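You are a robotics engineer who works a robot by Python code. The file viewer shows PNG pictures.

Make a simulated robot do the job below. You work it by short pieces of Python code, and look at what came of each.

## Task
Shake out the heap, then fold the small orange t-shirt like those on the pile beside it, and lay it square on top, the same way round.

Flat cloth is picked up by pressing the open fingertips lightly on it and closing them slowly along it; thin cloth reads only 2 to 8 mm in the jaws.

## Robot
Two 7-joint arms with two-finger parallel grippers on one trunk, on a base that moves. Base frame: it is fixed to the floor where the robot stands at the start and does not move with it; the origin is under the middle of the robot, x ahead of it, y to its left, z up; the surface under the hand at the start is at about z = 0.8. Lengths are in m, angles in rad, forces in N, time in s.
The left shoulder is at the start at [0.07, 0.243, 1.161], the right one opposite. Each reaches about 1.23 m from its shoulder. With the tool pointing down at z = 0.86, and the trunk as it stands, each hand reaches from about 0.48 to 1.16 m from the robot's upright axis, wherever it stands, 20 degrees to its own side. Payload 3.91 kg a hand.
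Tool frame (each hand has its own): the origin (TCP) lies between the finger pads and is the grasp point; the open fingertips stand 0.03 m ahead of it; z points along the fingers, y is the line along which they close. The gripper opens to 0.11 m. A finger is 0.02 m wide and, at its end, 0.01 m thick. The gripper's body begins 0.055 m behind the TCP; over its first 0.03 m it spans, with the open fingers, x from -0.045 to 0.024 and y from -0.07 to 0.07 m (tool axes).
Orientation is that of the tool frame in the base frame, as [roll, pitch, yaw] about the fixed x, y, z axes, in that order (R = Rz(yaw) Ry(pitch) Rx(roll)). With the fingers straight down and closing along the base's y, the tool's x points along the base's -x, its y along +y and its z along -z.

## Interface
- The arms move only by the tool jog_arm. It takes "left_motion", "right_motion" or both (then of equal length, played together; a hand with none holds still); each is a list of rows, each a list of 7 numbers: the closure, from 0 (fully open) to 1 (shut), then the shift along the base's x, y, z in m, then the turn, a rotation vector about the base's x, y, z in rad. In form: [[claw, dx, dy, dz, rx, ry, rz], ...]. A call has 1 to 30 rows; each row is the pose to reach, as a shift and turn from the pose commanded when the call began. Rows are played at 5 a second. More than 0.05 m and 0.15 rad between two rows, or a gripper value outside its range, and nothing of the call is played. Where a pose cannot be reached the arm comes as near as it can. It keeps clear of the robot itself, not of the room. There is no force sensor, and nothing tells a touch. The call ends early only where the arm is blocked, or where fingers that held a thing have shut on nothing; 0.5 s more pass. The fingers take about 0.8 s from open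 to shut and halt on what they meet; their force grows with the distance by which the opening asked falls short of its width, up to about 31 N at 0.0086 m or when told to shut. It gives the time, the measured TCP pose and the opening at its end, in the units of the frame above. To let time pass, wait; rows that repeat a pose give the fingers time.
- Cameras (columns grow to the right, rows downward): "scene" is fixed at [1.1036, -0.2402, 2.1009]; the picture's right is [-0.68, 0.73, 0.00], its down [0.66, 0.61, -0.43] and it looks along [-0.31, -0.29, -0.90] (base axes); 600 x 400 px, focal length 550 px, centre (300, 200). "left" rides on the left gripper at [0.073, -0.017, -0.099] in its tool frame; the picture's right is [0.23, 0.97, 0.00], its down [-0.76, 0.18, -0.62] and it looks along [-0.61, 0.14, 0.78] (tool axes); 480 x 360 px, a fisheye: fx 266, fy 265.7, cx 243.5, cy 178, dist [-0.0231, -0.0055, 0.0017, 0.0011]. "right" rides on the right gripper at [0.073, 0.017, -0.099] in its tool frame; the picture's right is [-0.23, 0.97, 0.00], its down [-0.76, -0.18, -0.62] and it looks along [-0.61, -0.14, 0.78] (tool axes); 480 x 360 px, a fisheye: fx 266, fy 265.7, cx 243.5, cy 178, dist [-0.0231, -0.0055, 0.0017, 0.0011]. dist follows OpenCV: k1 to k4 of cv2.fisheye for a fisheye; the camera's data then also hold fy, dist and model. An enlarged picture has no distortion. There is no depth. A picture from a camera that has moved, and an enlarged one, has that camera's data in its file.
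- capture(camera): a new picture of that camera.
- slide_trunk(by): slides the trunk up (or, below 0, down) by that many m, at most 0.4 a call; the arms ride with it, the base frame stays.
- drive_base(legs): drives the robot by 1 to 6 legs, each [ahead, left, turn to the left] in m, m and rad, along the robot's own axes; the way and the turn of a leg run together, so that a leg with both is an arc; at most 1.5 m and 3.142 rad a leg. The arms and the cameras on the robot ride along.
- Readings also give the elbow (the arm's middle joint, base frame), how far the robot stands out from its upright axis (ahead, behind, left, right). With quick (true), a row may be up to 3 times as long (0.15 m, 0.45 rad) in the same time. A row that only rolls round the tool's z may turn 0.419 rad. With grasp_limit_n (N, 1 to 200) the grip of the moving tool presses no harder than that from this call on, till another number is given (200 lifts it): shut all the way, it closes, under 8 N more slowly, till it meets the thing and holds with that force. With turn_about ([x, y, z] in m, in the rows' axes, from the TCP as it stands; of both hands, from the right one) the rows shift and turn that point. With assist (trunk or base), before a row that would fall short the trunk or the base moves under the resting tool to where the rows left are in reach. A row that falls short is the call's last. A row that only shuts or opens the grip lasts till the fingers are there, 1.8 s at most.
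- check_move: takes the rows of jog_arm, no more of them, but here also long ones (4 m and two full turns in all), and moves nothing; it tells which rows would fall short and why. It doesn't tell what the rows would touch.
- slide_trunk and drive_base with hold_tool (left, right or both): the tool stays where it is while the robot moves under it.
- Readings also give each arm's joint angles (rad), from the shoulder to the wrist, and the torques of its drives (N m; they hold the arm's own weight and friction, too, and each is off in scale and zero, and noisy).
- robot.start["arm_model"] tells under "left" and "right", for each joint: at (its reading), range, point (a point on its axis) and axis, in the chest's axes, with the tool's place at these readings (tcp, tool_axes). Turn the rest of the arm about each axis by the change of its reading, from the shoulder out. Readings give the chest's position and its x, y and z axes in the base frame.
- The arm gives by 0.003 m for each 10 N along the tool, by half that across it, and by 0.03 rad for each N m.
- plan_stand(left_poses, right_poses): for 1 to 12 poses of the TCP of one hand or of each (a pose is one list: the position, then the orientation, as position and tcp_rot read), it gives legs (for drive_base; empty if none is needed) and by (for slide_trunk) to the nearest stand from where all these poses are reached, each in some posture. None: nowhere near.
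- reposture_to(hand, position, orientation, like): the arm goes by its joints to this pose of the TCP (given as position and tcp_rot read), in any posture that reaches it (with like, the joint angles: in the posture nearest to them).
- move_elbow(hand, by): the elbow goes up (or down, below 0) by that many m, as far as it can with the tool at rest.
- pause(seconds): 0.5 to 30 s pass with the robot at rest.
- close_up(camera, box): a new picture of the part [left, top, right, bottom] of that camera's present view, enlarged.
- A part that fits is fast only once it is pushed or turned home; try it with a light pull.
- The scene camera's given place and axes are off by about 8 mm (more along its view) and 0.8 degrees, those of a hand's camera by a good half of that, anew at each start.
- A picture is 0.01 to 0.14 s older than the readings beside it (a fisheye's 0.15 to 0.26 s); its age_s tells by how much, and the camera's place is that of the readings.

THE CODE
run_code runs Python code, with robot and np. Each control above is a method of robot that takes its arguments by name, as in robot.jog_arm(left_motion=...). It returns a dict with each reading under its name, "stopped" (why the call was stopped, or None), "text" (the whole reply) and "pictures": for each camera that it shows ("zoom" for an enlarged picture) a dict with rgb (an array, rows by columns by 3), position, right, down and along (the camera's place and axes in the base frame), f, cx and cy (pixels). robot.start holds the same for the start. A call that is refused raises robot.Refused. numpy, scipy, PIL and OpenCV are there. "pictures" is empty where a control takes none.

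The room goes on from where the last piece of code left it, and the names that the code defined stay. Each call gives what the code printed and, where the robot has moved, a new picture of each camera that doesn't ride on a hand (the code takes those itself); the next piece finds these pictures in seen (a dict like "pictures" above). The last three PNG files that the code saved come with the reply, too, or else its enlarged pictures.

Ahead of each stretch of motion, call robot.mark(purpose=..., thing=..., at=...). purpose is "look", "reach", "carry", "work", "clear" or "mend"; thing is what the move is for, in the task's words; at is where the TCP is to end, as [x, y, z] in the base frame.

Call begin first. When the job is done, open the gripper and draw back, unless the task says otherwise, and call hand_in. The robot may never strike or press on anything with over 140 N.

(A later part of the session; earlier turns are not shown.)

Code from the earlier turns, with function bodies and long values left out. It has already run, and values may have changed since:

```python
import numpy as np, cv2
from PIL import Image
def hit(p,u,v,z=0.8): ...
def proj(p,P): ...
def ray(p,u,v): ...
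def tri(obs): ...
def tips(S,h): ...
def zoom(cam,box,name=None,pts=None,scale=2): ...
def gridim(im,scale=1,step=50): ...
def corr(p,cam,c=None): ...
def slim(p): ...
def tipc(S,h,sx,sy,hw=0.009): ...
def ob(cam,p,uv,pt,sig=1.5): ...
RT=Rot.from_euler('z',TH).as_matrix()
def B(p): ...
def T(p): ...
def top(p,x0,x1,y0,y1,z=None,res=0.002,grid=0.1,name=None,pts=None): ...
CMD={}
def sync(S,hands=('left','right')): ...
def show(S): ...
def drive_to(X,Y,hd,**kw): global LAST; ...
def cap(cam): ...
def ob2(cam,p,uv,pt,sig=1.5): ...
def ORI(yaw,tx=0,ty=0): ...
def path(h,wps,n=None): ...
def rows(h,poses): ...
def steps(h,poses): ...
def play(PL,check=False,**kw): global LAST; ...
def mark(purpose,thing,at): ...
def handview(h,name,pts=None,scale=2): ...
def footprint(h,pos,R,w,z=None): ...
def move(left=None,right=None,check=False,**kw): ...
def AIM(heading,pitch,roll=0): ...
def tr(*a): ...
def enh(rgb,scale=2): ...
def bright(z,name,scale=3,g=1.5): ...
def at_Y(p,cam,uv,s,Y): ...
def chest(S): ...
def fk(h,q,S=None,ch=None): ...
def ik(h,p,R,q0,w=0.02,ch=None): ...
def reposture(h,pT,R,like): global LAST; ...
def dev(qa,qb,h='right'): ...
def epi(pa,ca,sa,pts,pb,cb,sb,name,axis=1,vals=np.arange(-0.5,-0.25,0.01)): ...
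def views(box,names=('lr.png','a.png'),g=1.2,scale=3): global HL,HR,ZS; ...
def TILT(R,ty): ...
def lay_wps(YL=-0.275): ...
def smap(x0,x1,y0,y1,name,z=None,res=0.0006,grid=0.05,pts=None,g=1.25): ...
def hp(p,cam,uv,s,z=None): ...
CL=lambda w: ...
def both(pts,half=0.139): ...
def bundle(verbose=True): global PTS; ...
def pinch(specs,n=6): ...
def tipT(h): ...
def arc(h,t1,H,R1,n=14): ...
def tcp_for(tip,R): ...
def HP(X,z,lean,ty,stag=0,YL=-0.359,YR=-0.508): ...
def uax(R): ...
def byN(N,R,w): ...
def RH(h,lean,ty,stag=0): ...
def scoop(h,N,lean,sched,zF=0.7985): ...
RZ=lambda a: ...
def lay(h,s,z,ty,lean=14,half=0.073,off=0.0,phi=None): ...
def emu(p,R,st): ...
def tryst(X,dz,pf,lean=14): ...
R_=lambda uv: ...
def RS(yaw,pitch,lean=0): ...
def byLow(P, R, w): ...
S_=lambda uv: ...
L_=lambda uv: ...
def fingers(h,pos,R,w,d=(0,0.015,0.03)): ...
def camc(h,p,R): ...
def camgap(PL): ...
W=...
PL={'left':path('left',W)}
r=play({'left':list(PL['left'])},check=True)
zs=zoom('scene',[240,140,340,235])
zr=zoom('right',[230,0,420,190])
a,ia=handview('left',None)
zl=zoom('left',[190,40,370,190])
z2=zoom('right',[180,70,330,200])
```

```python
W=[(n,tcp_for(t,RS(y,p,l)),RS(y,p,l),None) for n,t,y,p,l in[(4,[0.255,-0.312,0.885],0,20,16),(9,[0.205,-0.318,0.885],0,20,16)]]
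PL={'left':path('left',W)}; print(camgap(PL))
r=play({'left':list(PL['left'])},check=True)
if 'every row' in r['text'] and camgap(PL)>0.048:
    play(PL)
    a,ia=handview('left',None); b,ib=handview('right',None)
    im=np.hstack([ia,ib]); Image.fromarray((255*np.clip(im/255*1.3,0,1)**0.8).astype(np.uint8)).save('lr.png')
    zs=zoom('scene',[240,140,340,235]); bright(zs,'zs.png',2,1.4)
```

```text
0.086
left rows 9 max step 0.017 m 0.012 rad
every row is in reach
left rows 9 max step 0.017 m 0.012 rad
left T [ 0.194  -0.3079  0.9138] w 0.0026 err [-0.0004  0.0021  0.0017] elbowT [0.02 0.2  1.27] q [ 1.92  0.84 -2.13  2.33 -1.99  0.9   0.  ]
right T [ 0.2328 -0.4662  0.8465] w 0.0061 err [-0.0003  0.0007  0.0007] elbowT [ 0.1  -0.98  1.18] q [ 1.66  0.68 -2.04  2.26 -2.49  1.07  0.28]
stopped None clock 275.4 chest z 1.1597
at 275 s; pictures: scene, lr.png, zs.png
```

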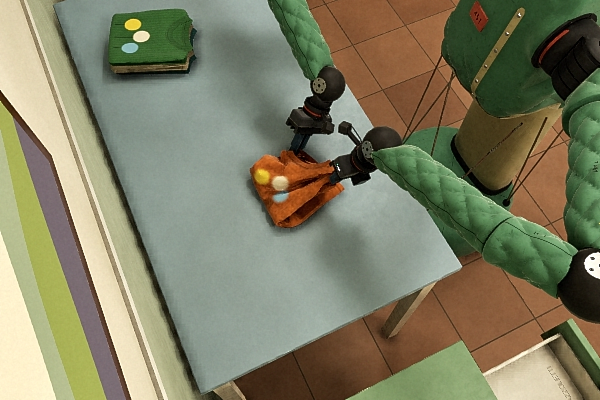

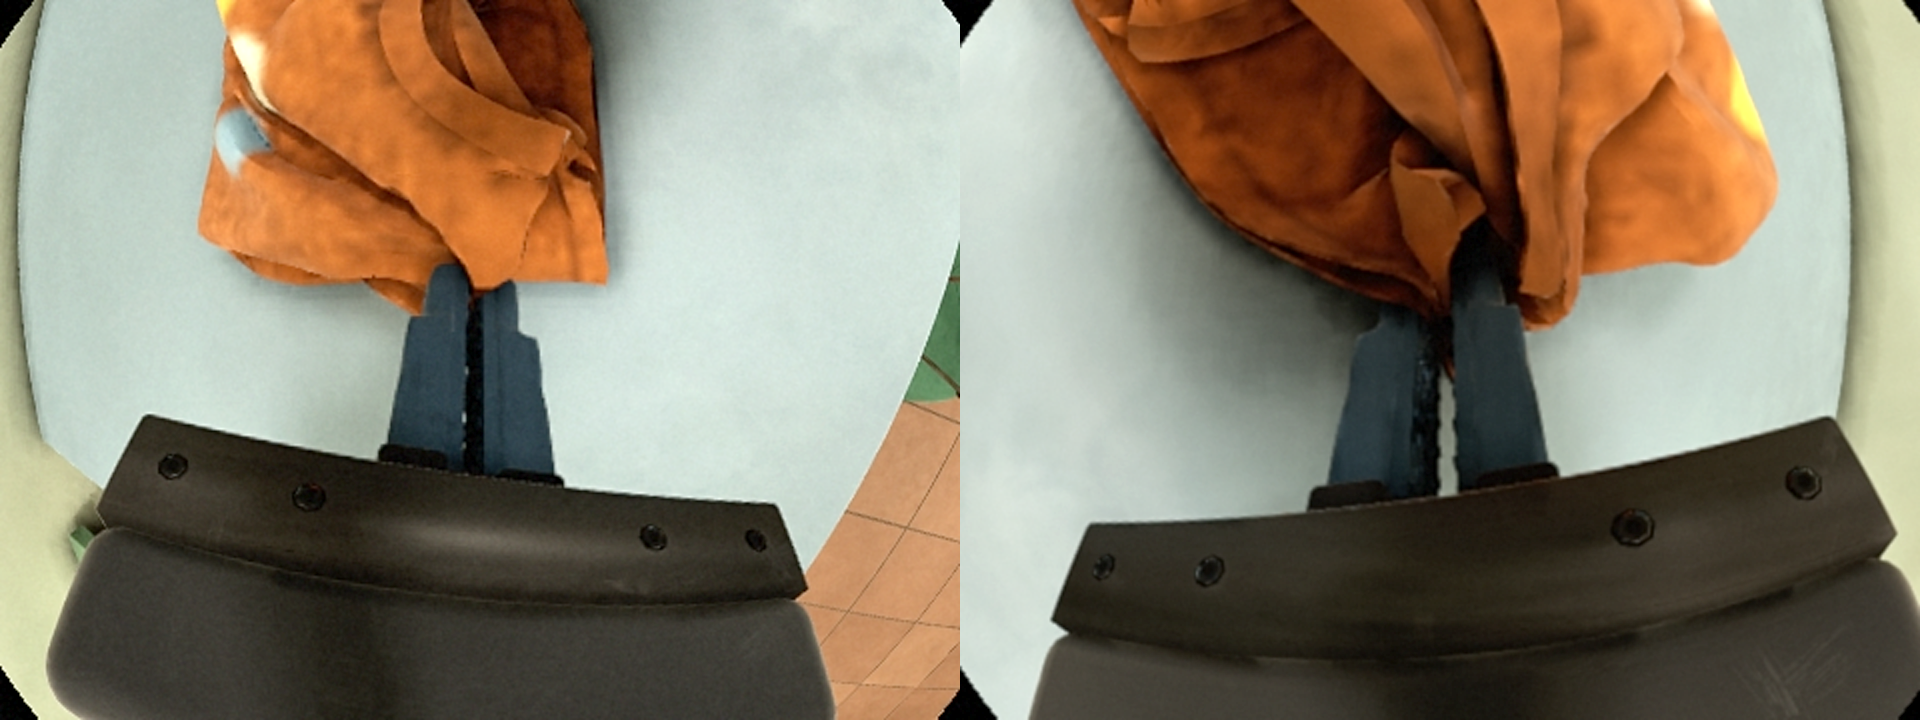

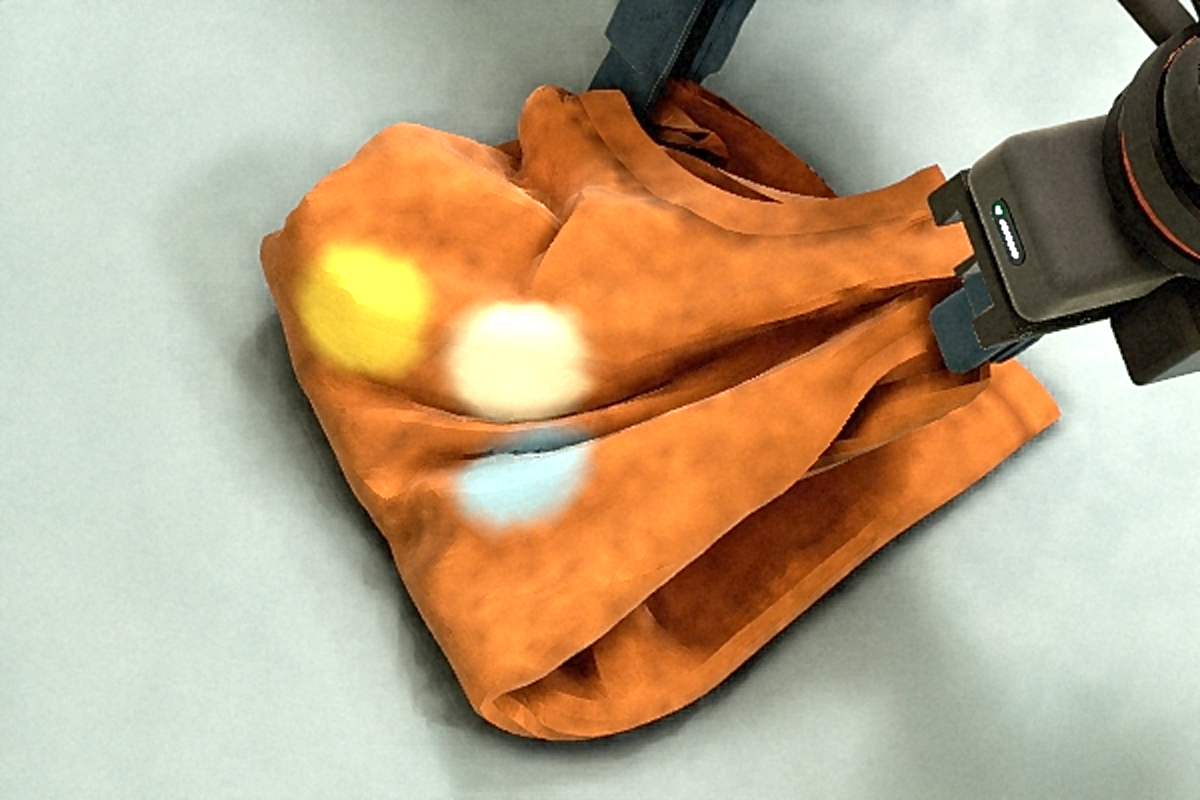

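```python
print('hem corner',tr((a,'left',2,(607,283)),(zs,'scene',2,(1059,414))), hp(a,'left',(607,283),2,0.806), hp(a,'left',(604,220),2,0.806), hp(a,'left',(520,282),2,0.806))
print('fold L',tr((a,'left',2,(200,232)),(zs,'scene',2,(480,708))))
print('collar tip L',tr((a,'left',2,(570,130)),(zs,'scene',2,(937,165))))
for uv in [(700,690),(800,610),(900,530),(550,740)]: print(hp(zs,'scene',uv,2,0.806))
```

```text
hem corner (array([ 0.167, -0.315,  0.802]), array([0.001, 0.001])) [ 0.1658 -0.3153  0.806 ] [ 0.1742 -0.3413  0.806 ] [ 0.2028 -0.3047  0.806 ]
fold L (array([ 0.377, -0.293,  0.824]), array([0.0008, 0.0008]))
collar tip L (array([ 0.187, -0.37 ,  0.887]), array([0.001, 0.001]))
[ 0.3115 -0.2777  0.806 ]
[ 0.2721 -0.2885  0.806 ]
[ 0.2321 -0.2994  0.806 ]
[ 0.3598 -0.2826  0.806 ]
at 275 s; pictures: none, as the robot has not moved
```

```python
YAW=14
Fp=np.array([0.2045,-0.3275,0.818])
def byHigh(P,R,w):  # P: inner edge of the upper (far) fingertip
    u=(RT.T@R)[:,1]; u=u if u[2]>0 else -u
    return tcp_for(np.array(P)-u*w/2,R)
R=RS(YAW,13,2); Rr=RH('right',20,-10)
a=path('left',[(4,tcp_for([0.201,-0.324,0.85],RS(7,16,9)),RS(7,16,9),None),(8,byHigh(Fp,R,0.003),R,None)])
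for w in (0.012,0.022,0.032,0.041,0.047): a.append((B(byHigh(Fp+[0,0,0.001],R,w)),R,CL(w)))
a.append((B(byHigh(Fp-[0,0,0.003],R,0.047)),R,CL(0.047)))
b=path('right',[(6,tcp_for(tipT('right'),Rr),Rr,None)])
PL={'left':a,'right':b}; print(camgap(PL))
r=play({h:list(v) for h,v in PL.items()},check=True)
if 'every row' in r['text'] and camgap(PL)>0.055:
    mark('mend','orange t-shirt: gather left shoulder and hem',byHigh(Fp,R,0.008))
    play(PL)
    a,ia=handview('left','l.png')
    zl=zoom('left',[160,50,340,210]); bright(zl,'zl.png',2,1.5)
    zs=zoom('scene',[240,140,340,235]); bright(zs,'zs.png',2,1.4)
```

```text
0.049
left rows 14 max step 0.011 m 0.066 rad
right rows 14 max step 0.003 m 0.105 rad
every row is in reach
at 275 s; pictures: scene
```

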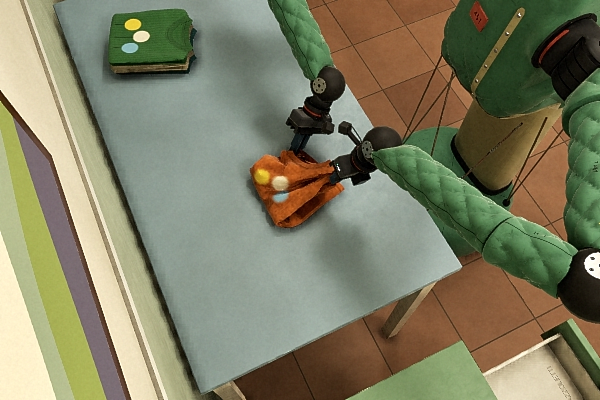

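```python
Rr=RH('right',24,0)
a=path('left',[(5,tcp_for([0.201,-0.324,0.85],RS(7,16,11)),RS(7,16,11),None),(9,byHigh(Fp,R,0.003),R,None)])
for w in (0.012,0.022,0.032,0.041,0.047): a.append((B(byHigh(Fp+[0,0,0.001],R,w)),R,CL(w)))
a.append((B(byHigh(Fp-[0,0,0.003],R,0.047)),R,CL(0.047)))
b=path('right',[(7,tcp_for(tipT('right'),Rr),Rr,None)])
PL={'left':a,'right':b}; print(camgap(PL))
r=play({h:list(v) for h,v in PL.items()},check=True)
if 'every row' in r['text'] and camgap(PL)>0.06:
    mark('mend','orange t-shirt: gather left shoulder and hem',byHigh(Fp,R,0.008))
    play(PL)
    a,ia=handview('left','l.png')
    zl=zoom('left',[160,50,340,210]); bright(zl,'zl.png',2,1.5)
    zs=zoom('scene',[240,140,340,235]); bright(zs,'zs.png',2,1.4)
```

```text
0.076
left rows 15 max step 0.011 m 0.076 rad
right rows 15 max step 0.004 m 0.128 rad
every row is in reach
left rows 15 max step 0.011 m 0.076 rad
right rows 15 max step 0.004 m 0.128 rad
left T [ 0.1739 -0.3327  0.8408] w 0.0474 err [-0.0012  0.0015  0.0019] elbowT [0.1  0.11 1.26] q [ 1.83  0.62 -2.15  2.27 -1.94  1.15  0.38]
right T [ 0.249  -0.472   0.8499] w 0.0061 err [-0.001   0.0001  0.0005] elbowT [ 0.09 -0.99  1.2 ] q [ 1.7   0.71 -2.    2.04 -1.51  0.82 -0.31]
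stopped None clock 279.2 chest z 1.159
at 279 s; pictures: scene, l.png, zl.png, zs.png
```

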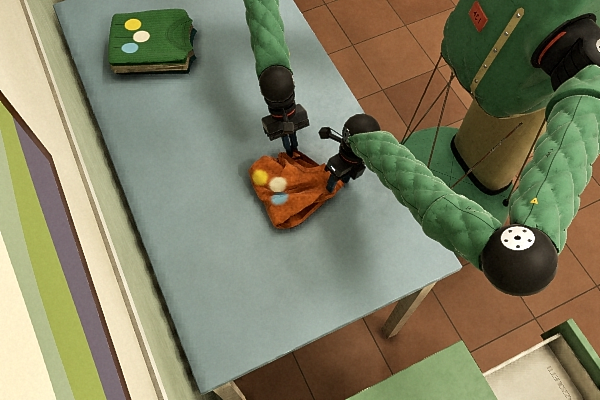

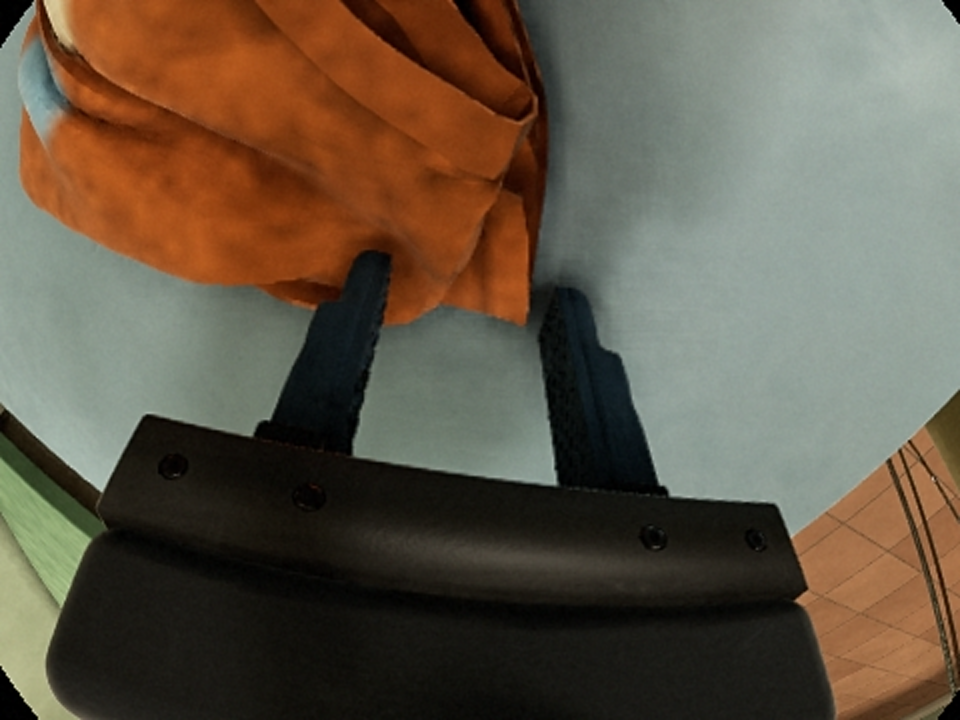

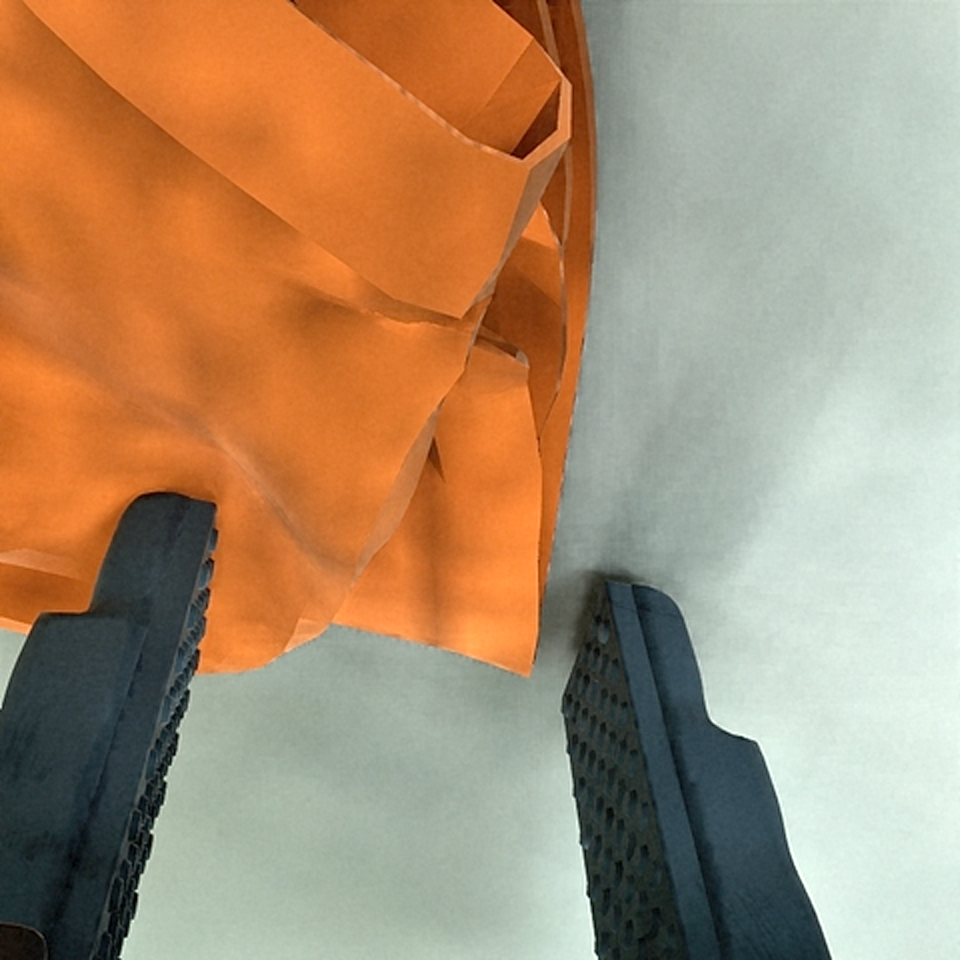

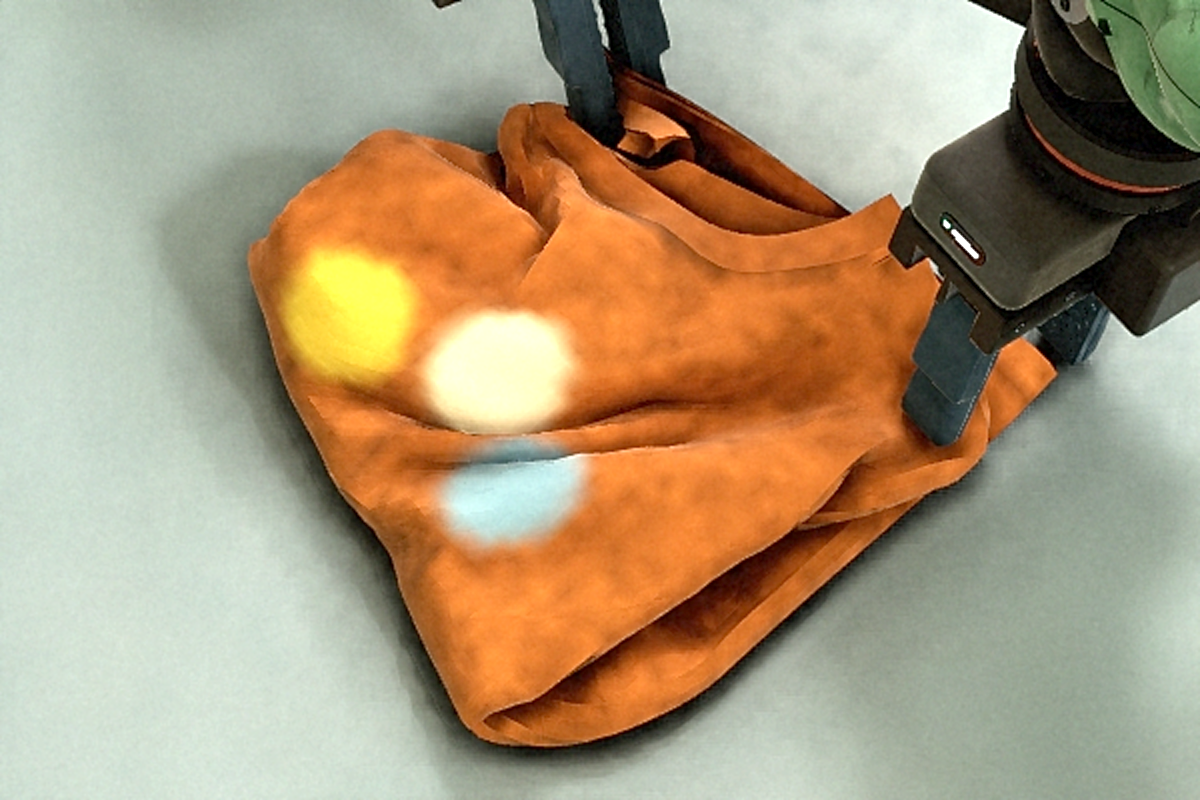

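```python
e1=np.array([np.cos(np.radians(YAW)),np.sin(np.radians(YAW)),0]); e2=np.array([-e1[1],e1[0],0])
def rel(p): return np.round([(p-Fp)@e1,(p-Fp)@e2,p[2]],4)
print('hem corner',rel(np.array(tr((zl,'left',2,(531,676)),(zs,'scene',2,(1056,374)))[0])), rel(hp(zl,'left',(531,676),2,0.806)))
print('hem edge',rel(hp(zl,'left',(550,560),2,0.803)),rel(hp(zl,'left',(590,300),2,0.803)), 'left edge', rel(hp(zl,'left',(335,625),2,0.806)))
for uv in [(465,370),(405,510),(350,595),(300,645),(230,673)]: print('seam',[rel(hp(zl,'left',uv,2,z)) for z in (0.818,0.828)])
print('near pad tip',rel(hp(zl,'left',(610,582),2,0.806)),rel(hp(zl,'left',(563,705),2,0.806)))
print('collar tip',rel(np.array(tr((zl,'left',2,(568,135)),(zs,'scene',2,(893,196)))[0])))
```

```text
hem corner [-0.0421  0.011   0.804 ] [-0.0433  0.0102  0.806 ]
hem edge [-0.0411 -0.0054  0.803 ] [-0.0365 -0.0377  0.803 ] left edge [-0.0162  0.0117  0.806 ]
seam [array([-0.0263, -0.0311,  0.818 ]), array([-0.0275, -0.0345,  0.828 ])]
seam [array([-0.0234, -0.0134,  0.818 ]), array([-0.0248, -0.0183,  0.828 ])]
seam [array([-1.93e-02, -4.00e-04,  8.18e-01]), array([-0.021 , -0.0063,  0.828 ])]
seam [array([-0.0144,  0.0085,  0.818 ]), array([-0.0164,  0.002 ,  0.828 ])]
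seam [array([-0.0061,  0.016 ,  0.818 ]), array([-0.0087,  0.0088,  0.828 ])]
near pad tip [-0.0491 -0.0064  0.806 ] [-0.0486  0.0129  0.806 ]
collar tip [-0.0316 -0.0586  0.835 ]
at 279 s; pictures: none, as the robot has not moved
```

```python
F2=Fp+e1*0.003-e2*0.007
R=RS(YAW,13,2)
a=[(B(byHigh([*Fp[:2],0.823],R,0.05)),R,CL(0.05)),(B(byHigh([*F2[:2],0.823],R,0.053)),R,CL(0.053))]
for w,pt in [(0.053,13),(0.053,13),(0.047,13),(0.041,14),(0.035,15),(0.029,17),(0.023,20),(0.017,23),(0.012,24),(0.006,24),(0,24),(0,24),(0,24)]:
    R=RS(YAW,pt,2); s=np.sin(np.radians(pt)); we=max(w,0.012)
    a.append((B(byHigh([F2[0],F2[1],0.7975+0.005*s+we*s],R,we)),R,CL(w)))
PL={'left':a}; print(camgap(PL))
r=play({'left':list(a)},check=True)
if 'every row' in r['text'] and camgap(PL)>0.06:
    play(PL)
    zl=zoom('left',[160,50,340,210]); bright(zl,'zl.png',2,1.5)
    zs=zoom('scene',[240,140,340,235]); bright(zs,'zs.png',2,1.4)
```

```text
0.087
left rows 15 max step 0.012 m 0.052 rad
every row is in reach
left rows 15 max step 0.012 m 0.052 rad
left T [ 0.1894 -0.3357  0.8336] w 0.008 err [-0.0018  0.0019  0.0042] elbowT [0.11 0.09 1.26] q [ 1.82  0.58 -2.19  2.28 -2.18  1.22  0.52]
right T [ 0.2489 -0.4724  0.8499] w 0.0061 err [-0.0012 -0.0002  0.0005] elbowT [ 0.09 -0.99  1.2 ] q [ 1.7   0.71 -2.    2.04 -1.51  0.82 -0.31]
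stopped None clock 287.4 chest z 1.1602
at 287 s; pictures: scene, zl.png, zs.png
```

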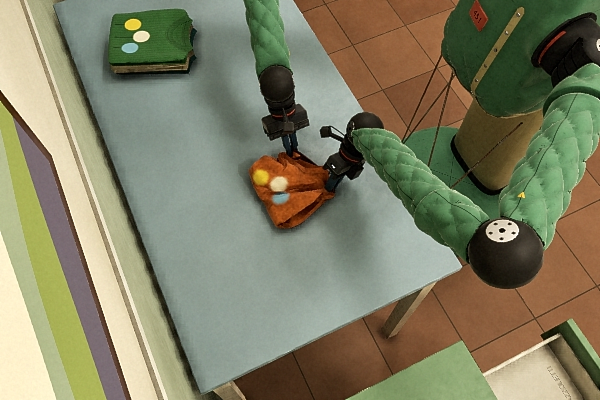

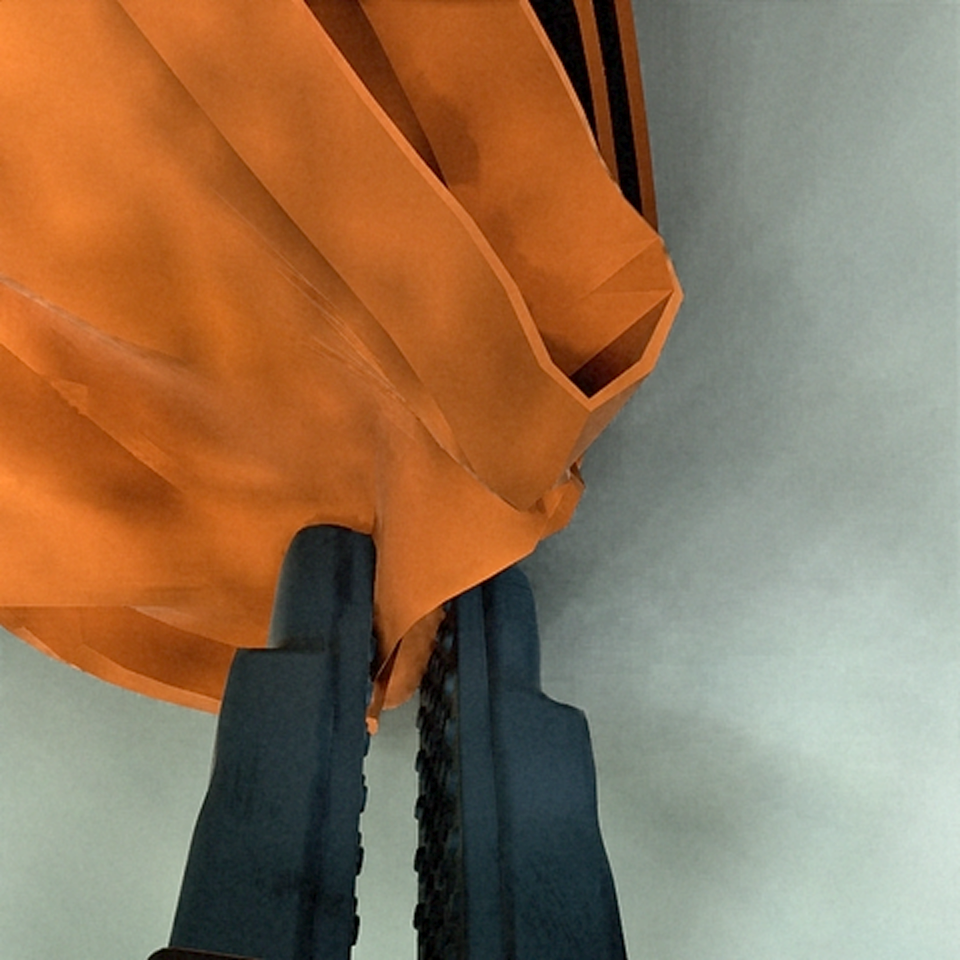

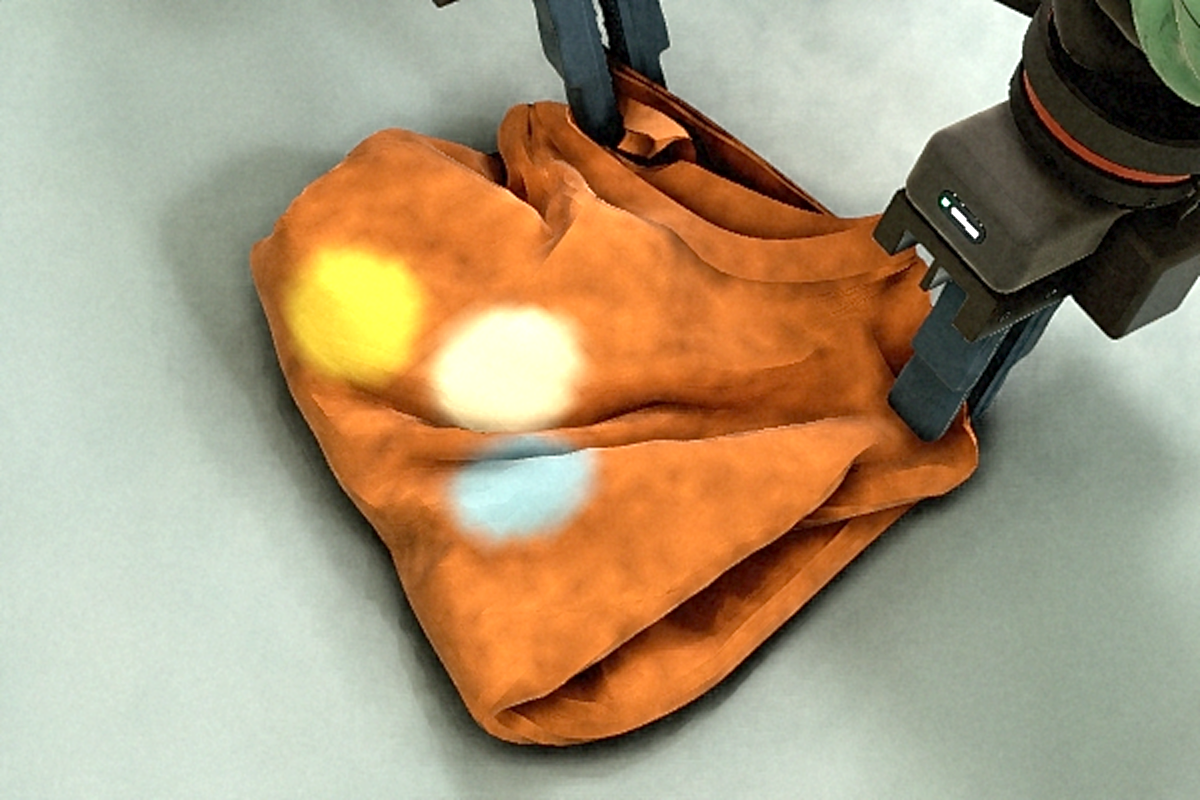

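```python
RLc=RH('left',14,-18); RRc=RH('right',14,-18)
PL={'left':path('left',[(4,tcp_for([0.215,-0.328,0.845],RS(7,21,11)),RS(7,21,11),None),(9,tcp_for([0.25,-0.318,0.90],RLc),RLc,None)]),
    'right':path('right',[(4,tcp_for([0.248,-0.461,0.848],RH('right',22,-5)),RH('right',22,-5),None),(9,tcp_for([0.25,-0.464,0.90],RRc),RRc,None)])}
print(camgap(PL))
r=play({h:list(v) for h,v in PL.items()},check=True)
def pair(name='lr.png',g=1.3):
    global a,b
    a,ia=handview('left',None); b,ib=handview('right',None)
    Image.fromarray((255*np.clip(np.hstack([ia,ib])/255*g,0,1)**0.8).astype(np.uint8)).save(name)
if 'every row' in r['text'] and camgap(PL)>0.055:
    mark('carry','folded orange t-shirt',tcp_for([0.25,-0.464,0.90],RRc))
    play(PL); pair()
    zs=zoom('scene',[240,120,350,225]); bright(zs,'zs.png',2,1.4)
```

```text
0.06
left rows 9 max step 0.018 m 0.073 rad
right rows 9 max step 0.014 m 0.071 rad
every row is in reach
left rows 9 max step 0.018 m 0.073 rad
right rows 9 max step 0.014 m 0.071 rad
left T [ 0.2398 -0.308   0.9287] w 0.0077 err [-0.0002  0.0029  0.001 ] elbowT [0.03 0.18 1.3 ] q [ 1.98  0.78 -2.15  2.22 -1.84  0.88 -0.1 ]
right T [ 0.2401 -0.4707  0.9281] w 0.0045 err [-0.0006  0.0008  0.0004] elbowT [ 0.09 -0.98  1.28] q [ 1.88  0.68 -2.03  2.19 -1.87  0.96  0.01]
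stopped None clock 289.8 chest z 1.1603
at 290 s; pictures: scene, lr.png, zs.png
```

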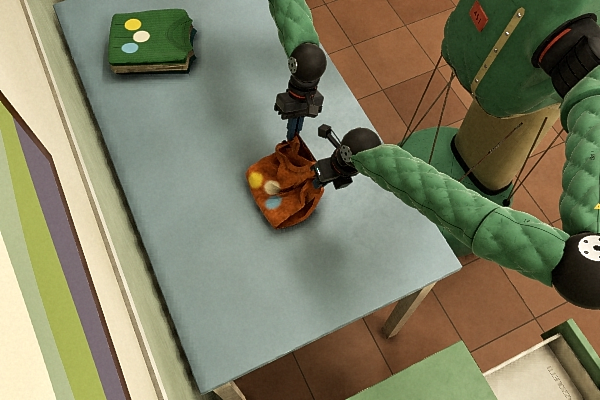

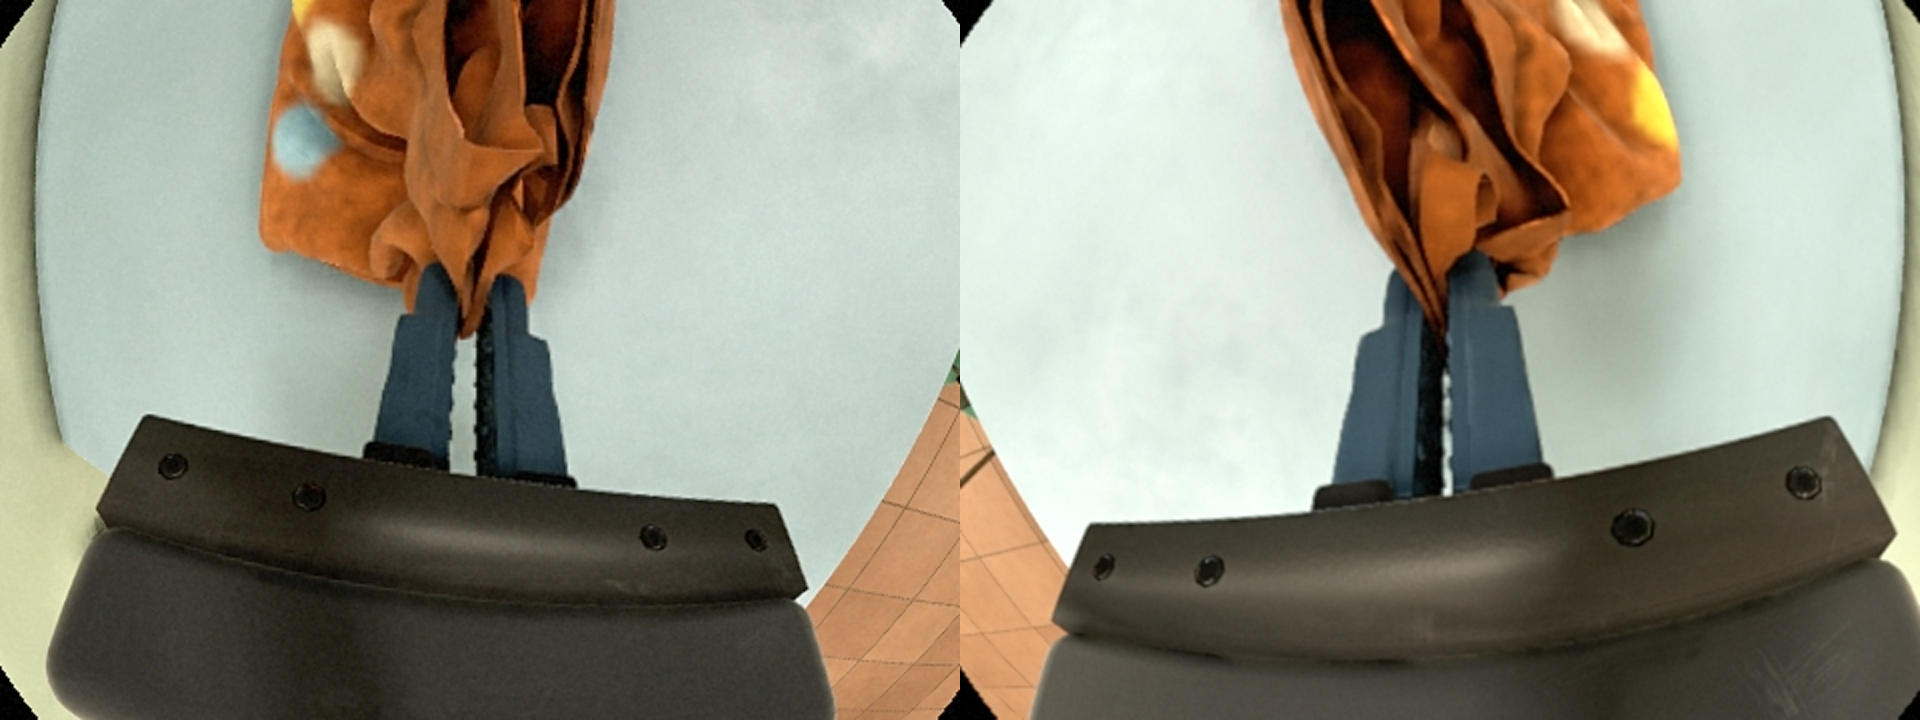

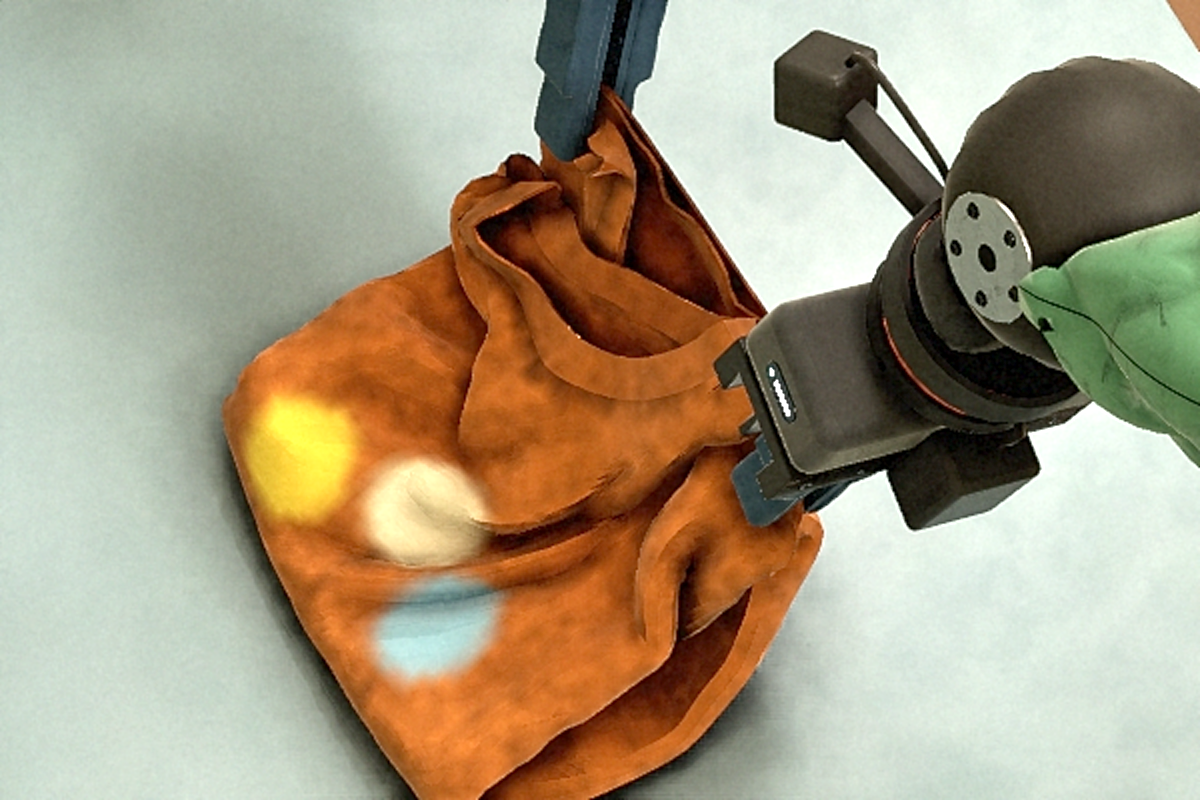

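```python
zr=zoom('right',[200,40,370,200]); bright(zr,'zr.png',2,1.6)
zs=zoom('scene',[270,128,315,165]); bright(zs,'zs.png',2,1.5)
zl=zoom('left',[170,40,330,200]); bright(zl,'zl.png',2,1.6)
```

```text
at 290 s; pictures: zr.png, zs.png, zl.png
```

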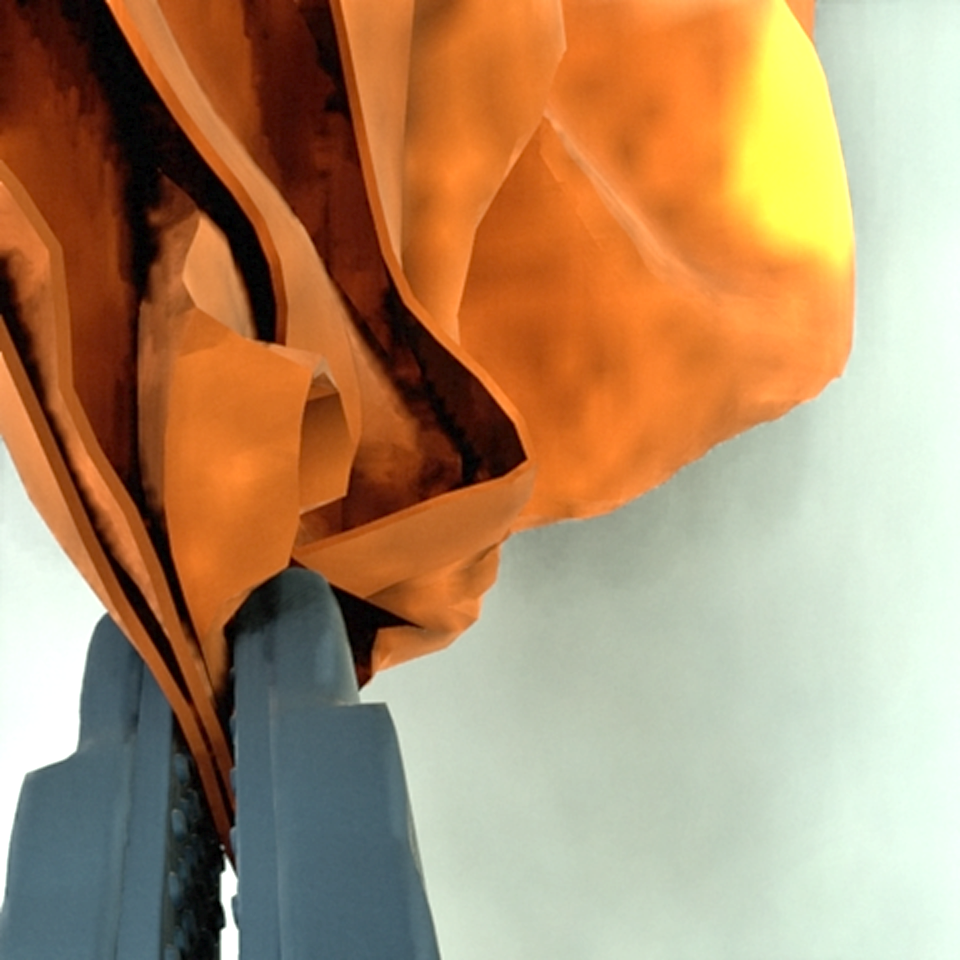

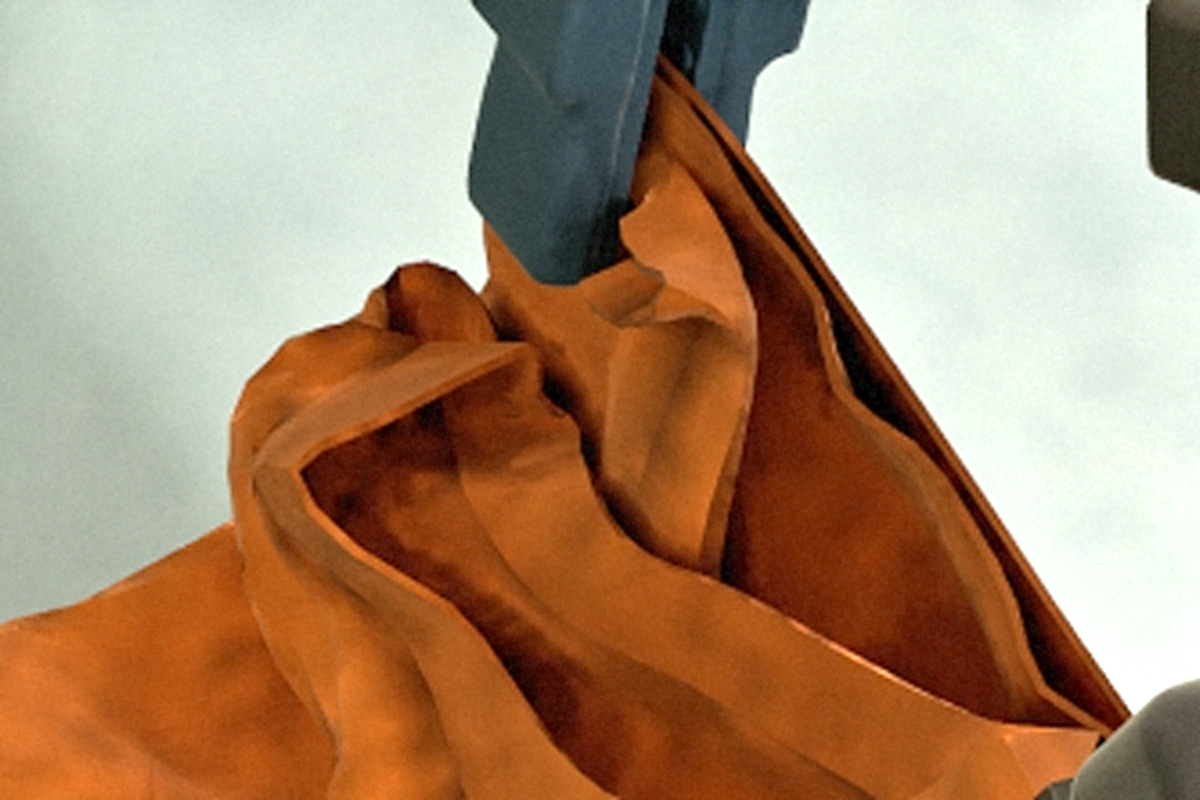

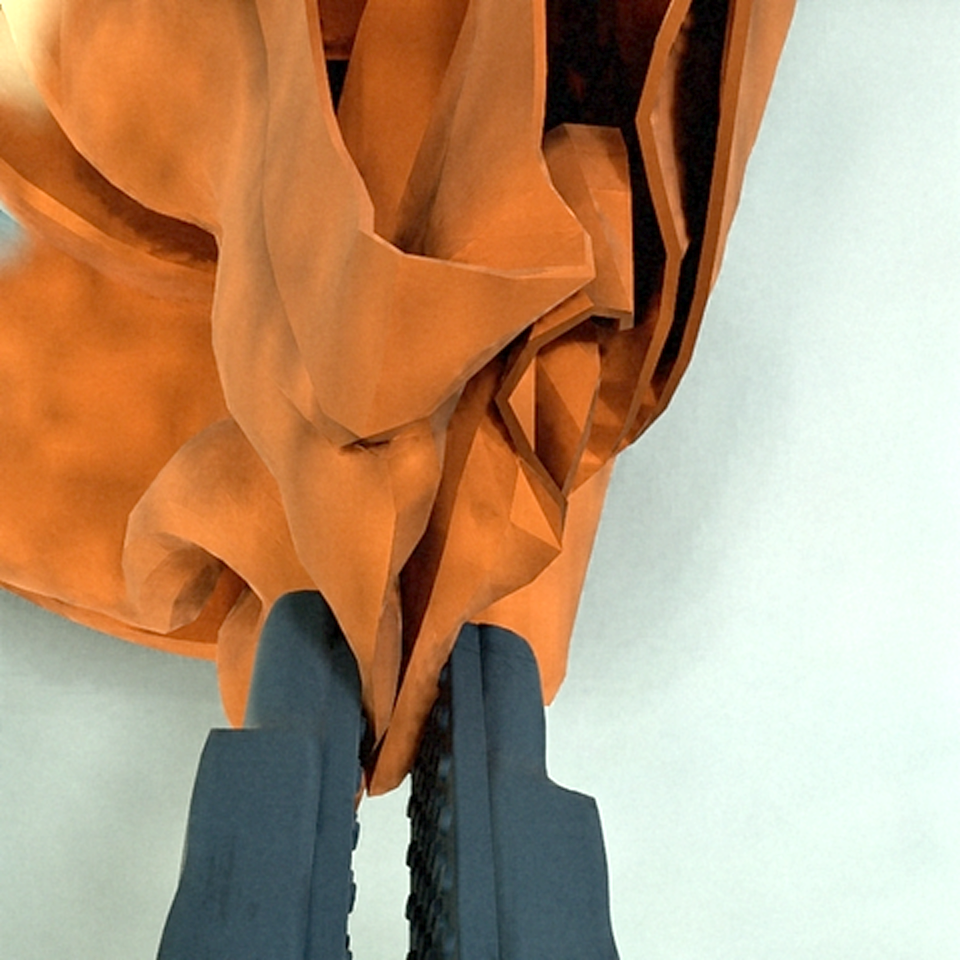

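```python
W={}
for h,Y in(('left',-0.318),('right',-0.464)):
    W[h]=[(n,tcp_for([X,Y+d,z],RH(h,14,ty)),RH(h,14,ty),None) for n,X,d,z,ty in[(4,0.205,0,0.885,-20),(8,0.16,0,0.85,-22),(12,0.14,0,0.82,-22)]]
r=move(**W,check=True)
if 'every row' in r['text']:
    mark('mend','orange t-shirt: lay it flat, the right shoulder slipped',W['right'][-1][1])
    move(**W); pair()
    smap(0.05,0.5,-0.62,-0.2,'s.png',z=0.815,res=0.0004)
```

```text
left rows 12 max step 0.016 m 0.011 rad
right rows 12 max step 0.016 m 0.011 rad
every row is in reach
left rows 12 max step 0.016 m 0.011 rad
right rows 12 max step 0.016 m 0.011 rad
left T [ 0.1278 -0.3087  0.8485] w 0.0077 err [-0.0005  0.0024  0.0015] elbowT [0.03 0.2  1.22] q [ 1.77  0.84 -2.15  2.44 -2.3   1.    0.21]
right T [ 0.1286 -0.4701  0.848 ] w 0.0045 err [-0.      0.0013  0.001 ] elbowT [ 0.1  -0.98  1.22] q [ 1.74  0.67 -2.1   2.4  -2.28  1.06  0.35]
stopped None clock 293.2 chest z 1.1606
at 293 s; pictures: scene, lr.png, s.png
```

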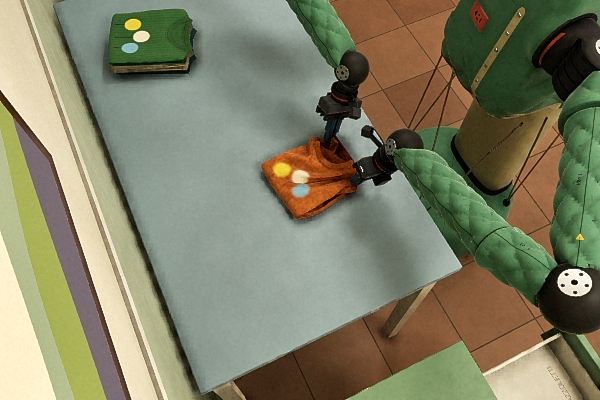

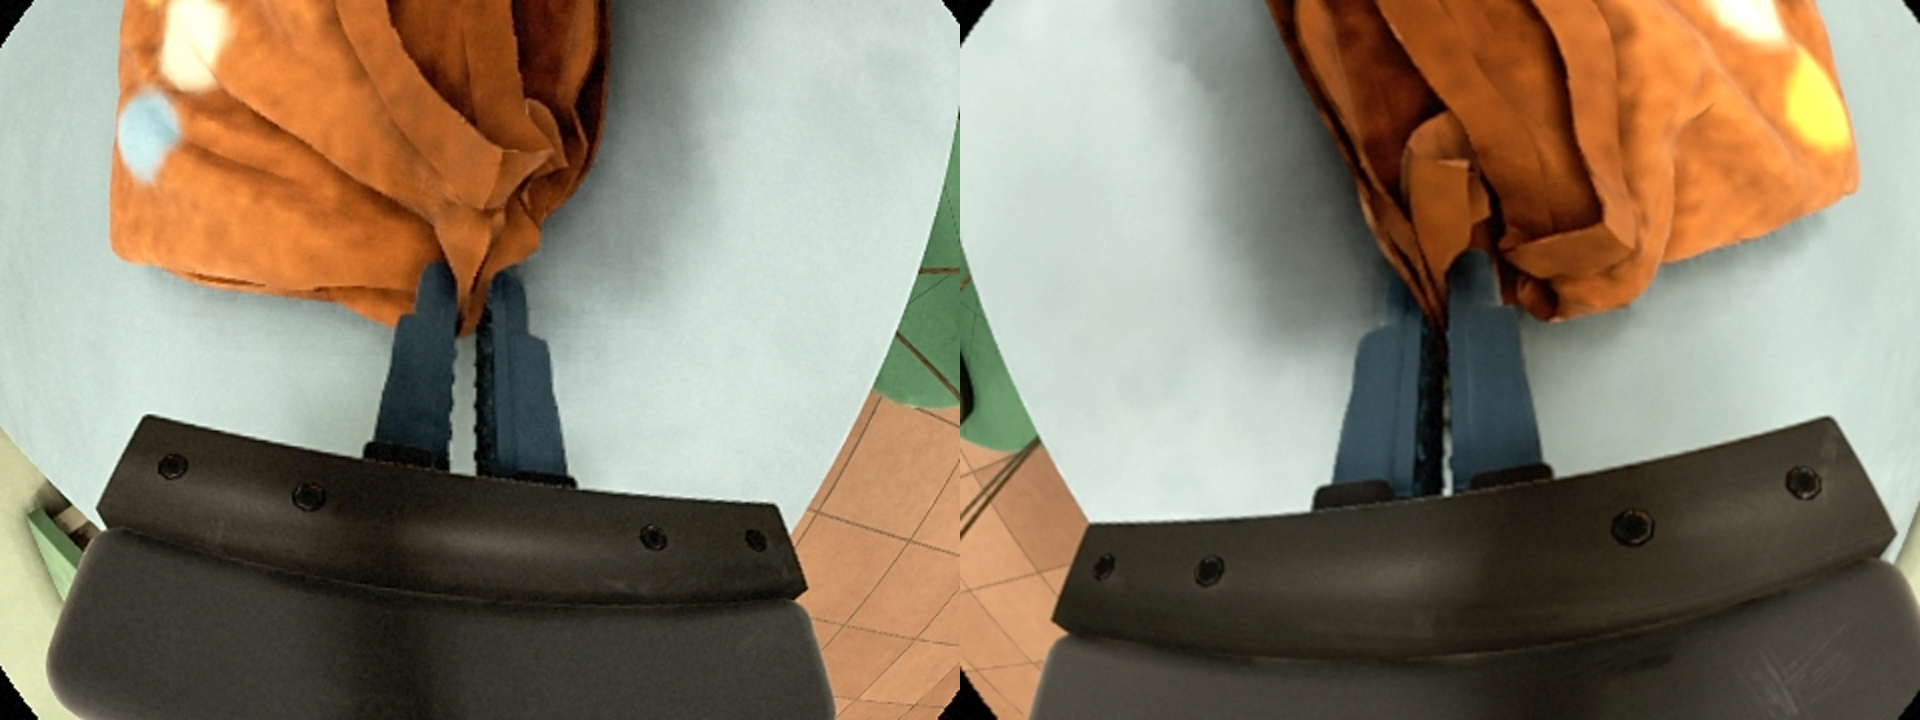

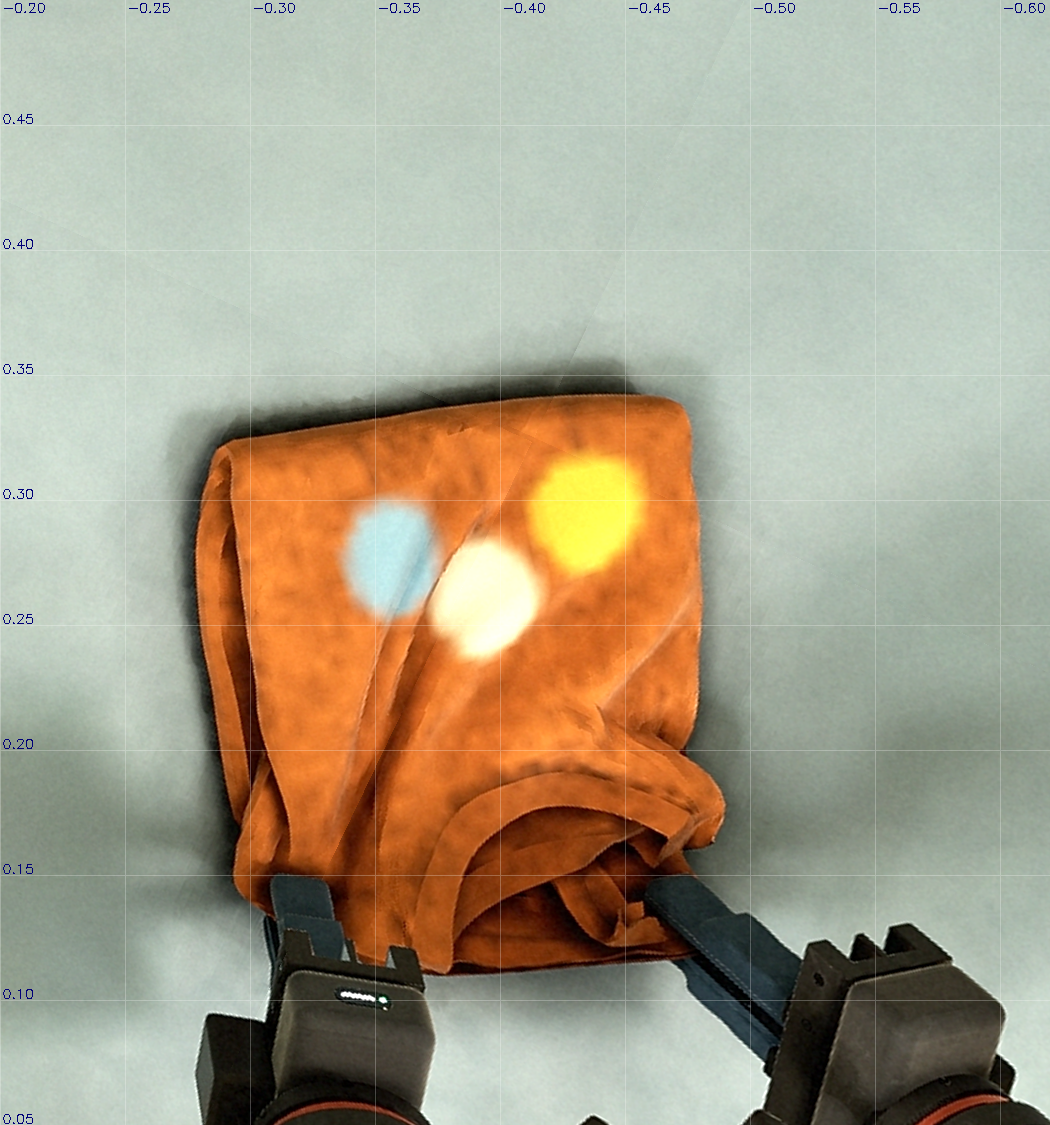

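```python
zr=zoom('right',[230,60,380,190]); bright(zr,'zr.png',2,1.6)
zs=zoom('scene',[295,128,345,168]); bright(zs,'zs.png',2,1.5)
zs2=zoom('scene',[255,125,375,225]); bright(zs2,'zs2.png',2,1.4)
```

```text
at 293 s; pictures: zr.png, zs.png, zs2.png
```

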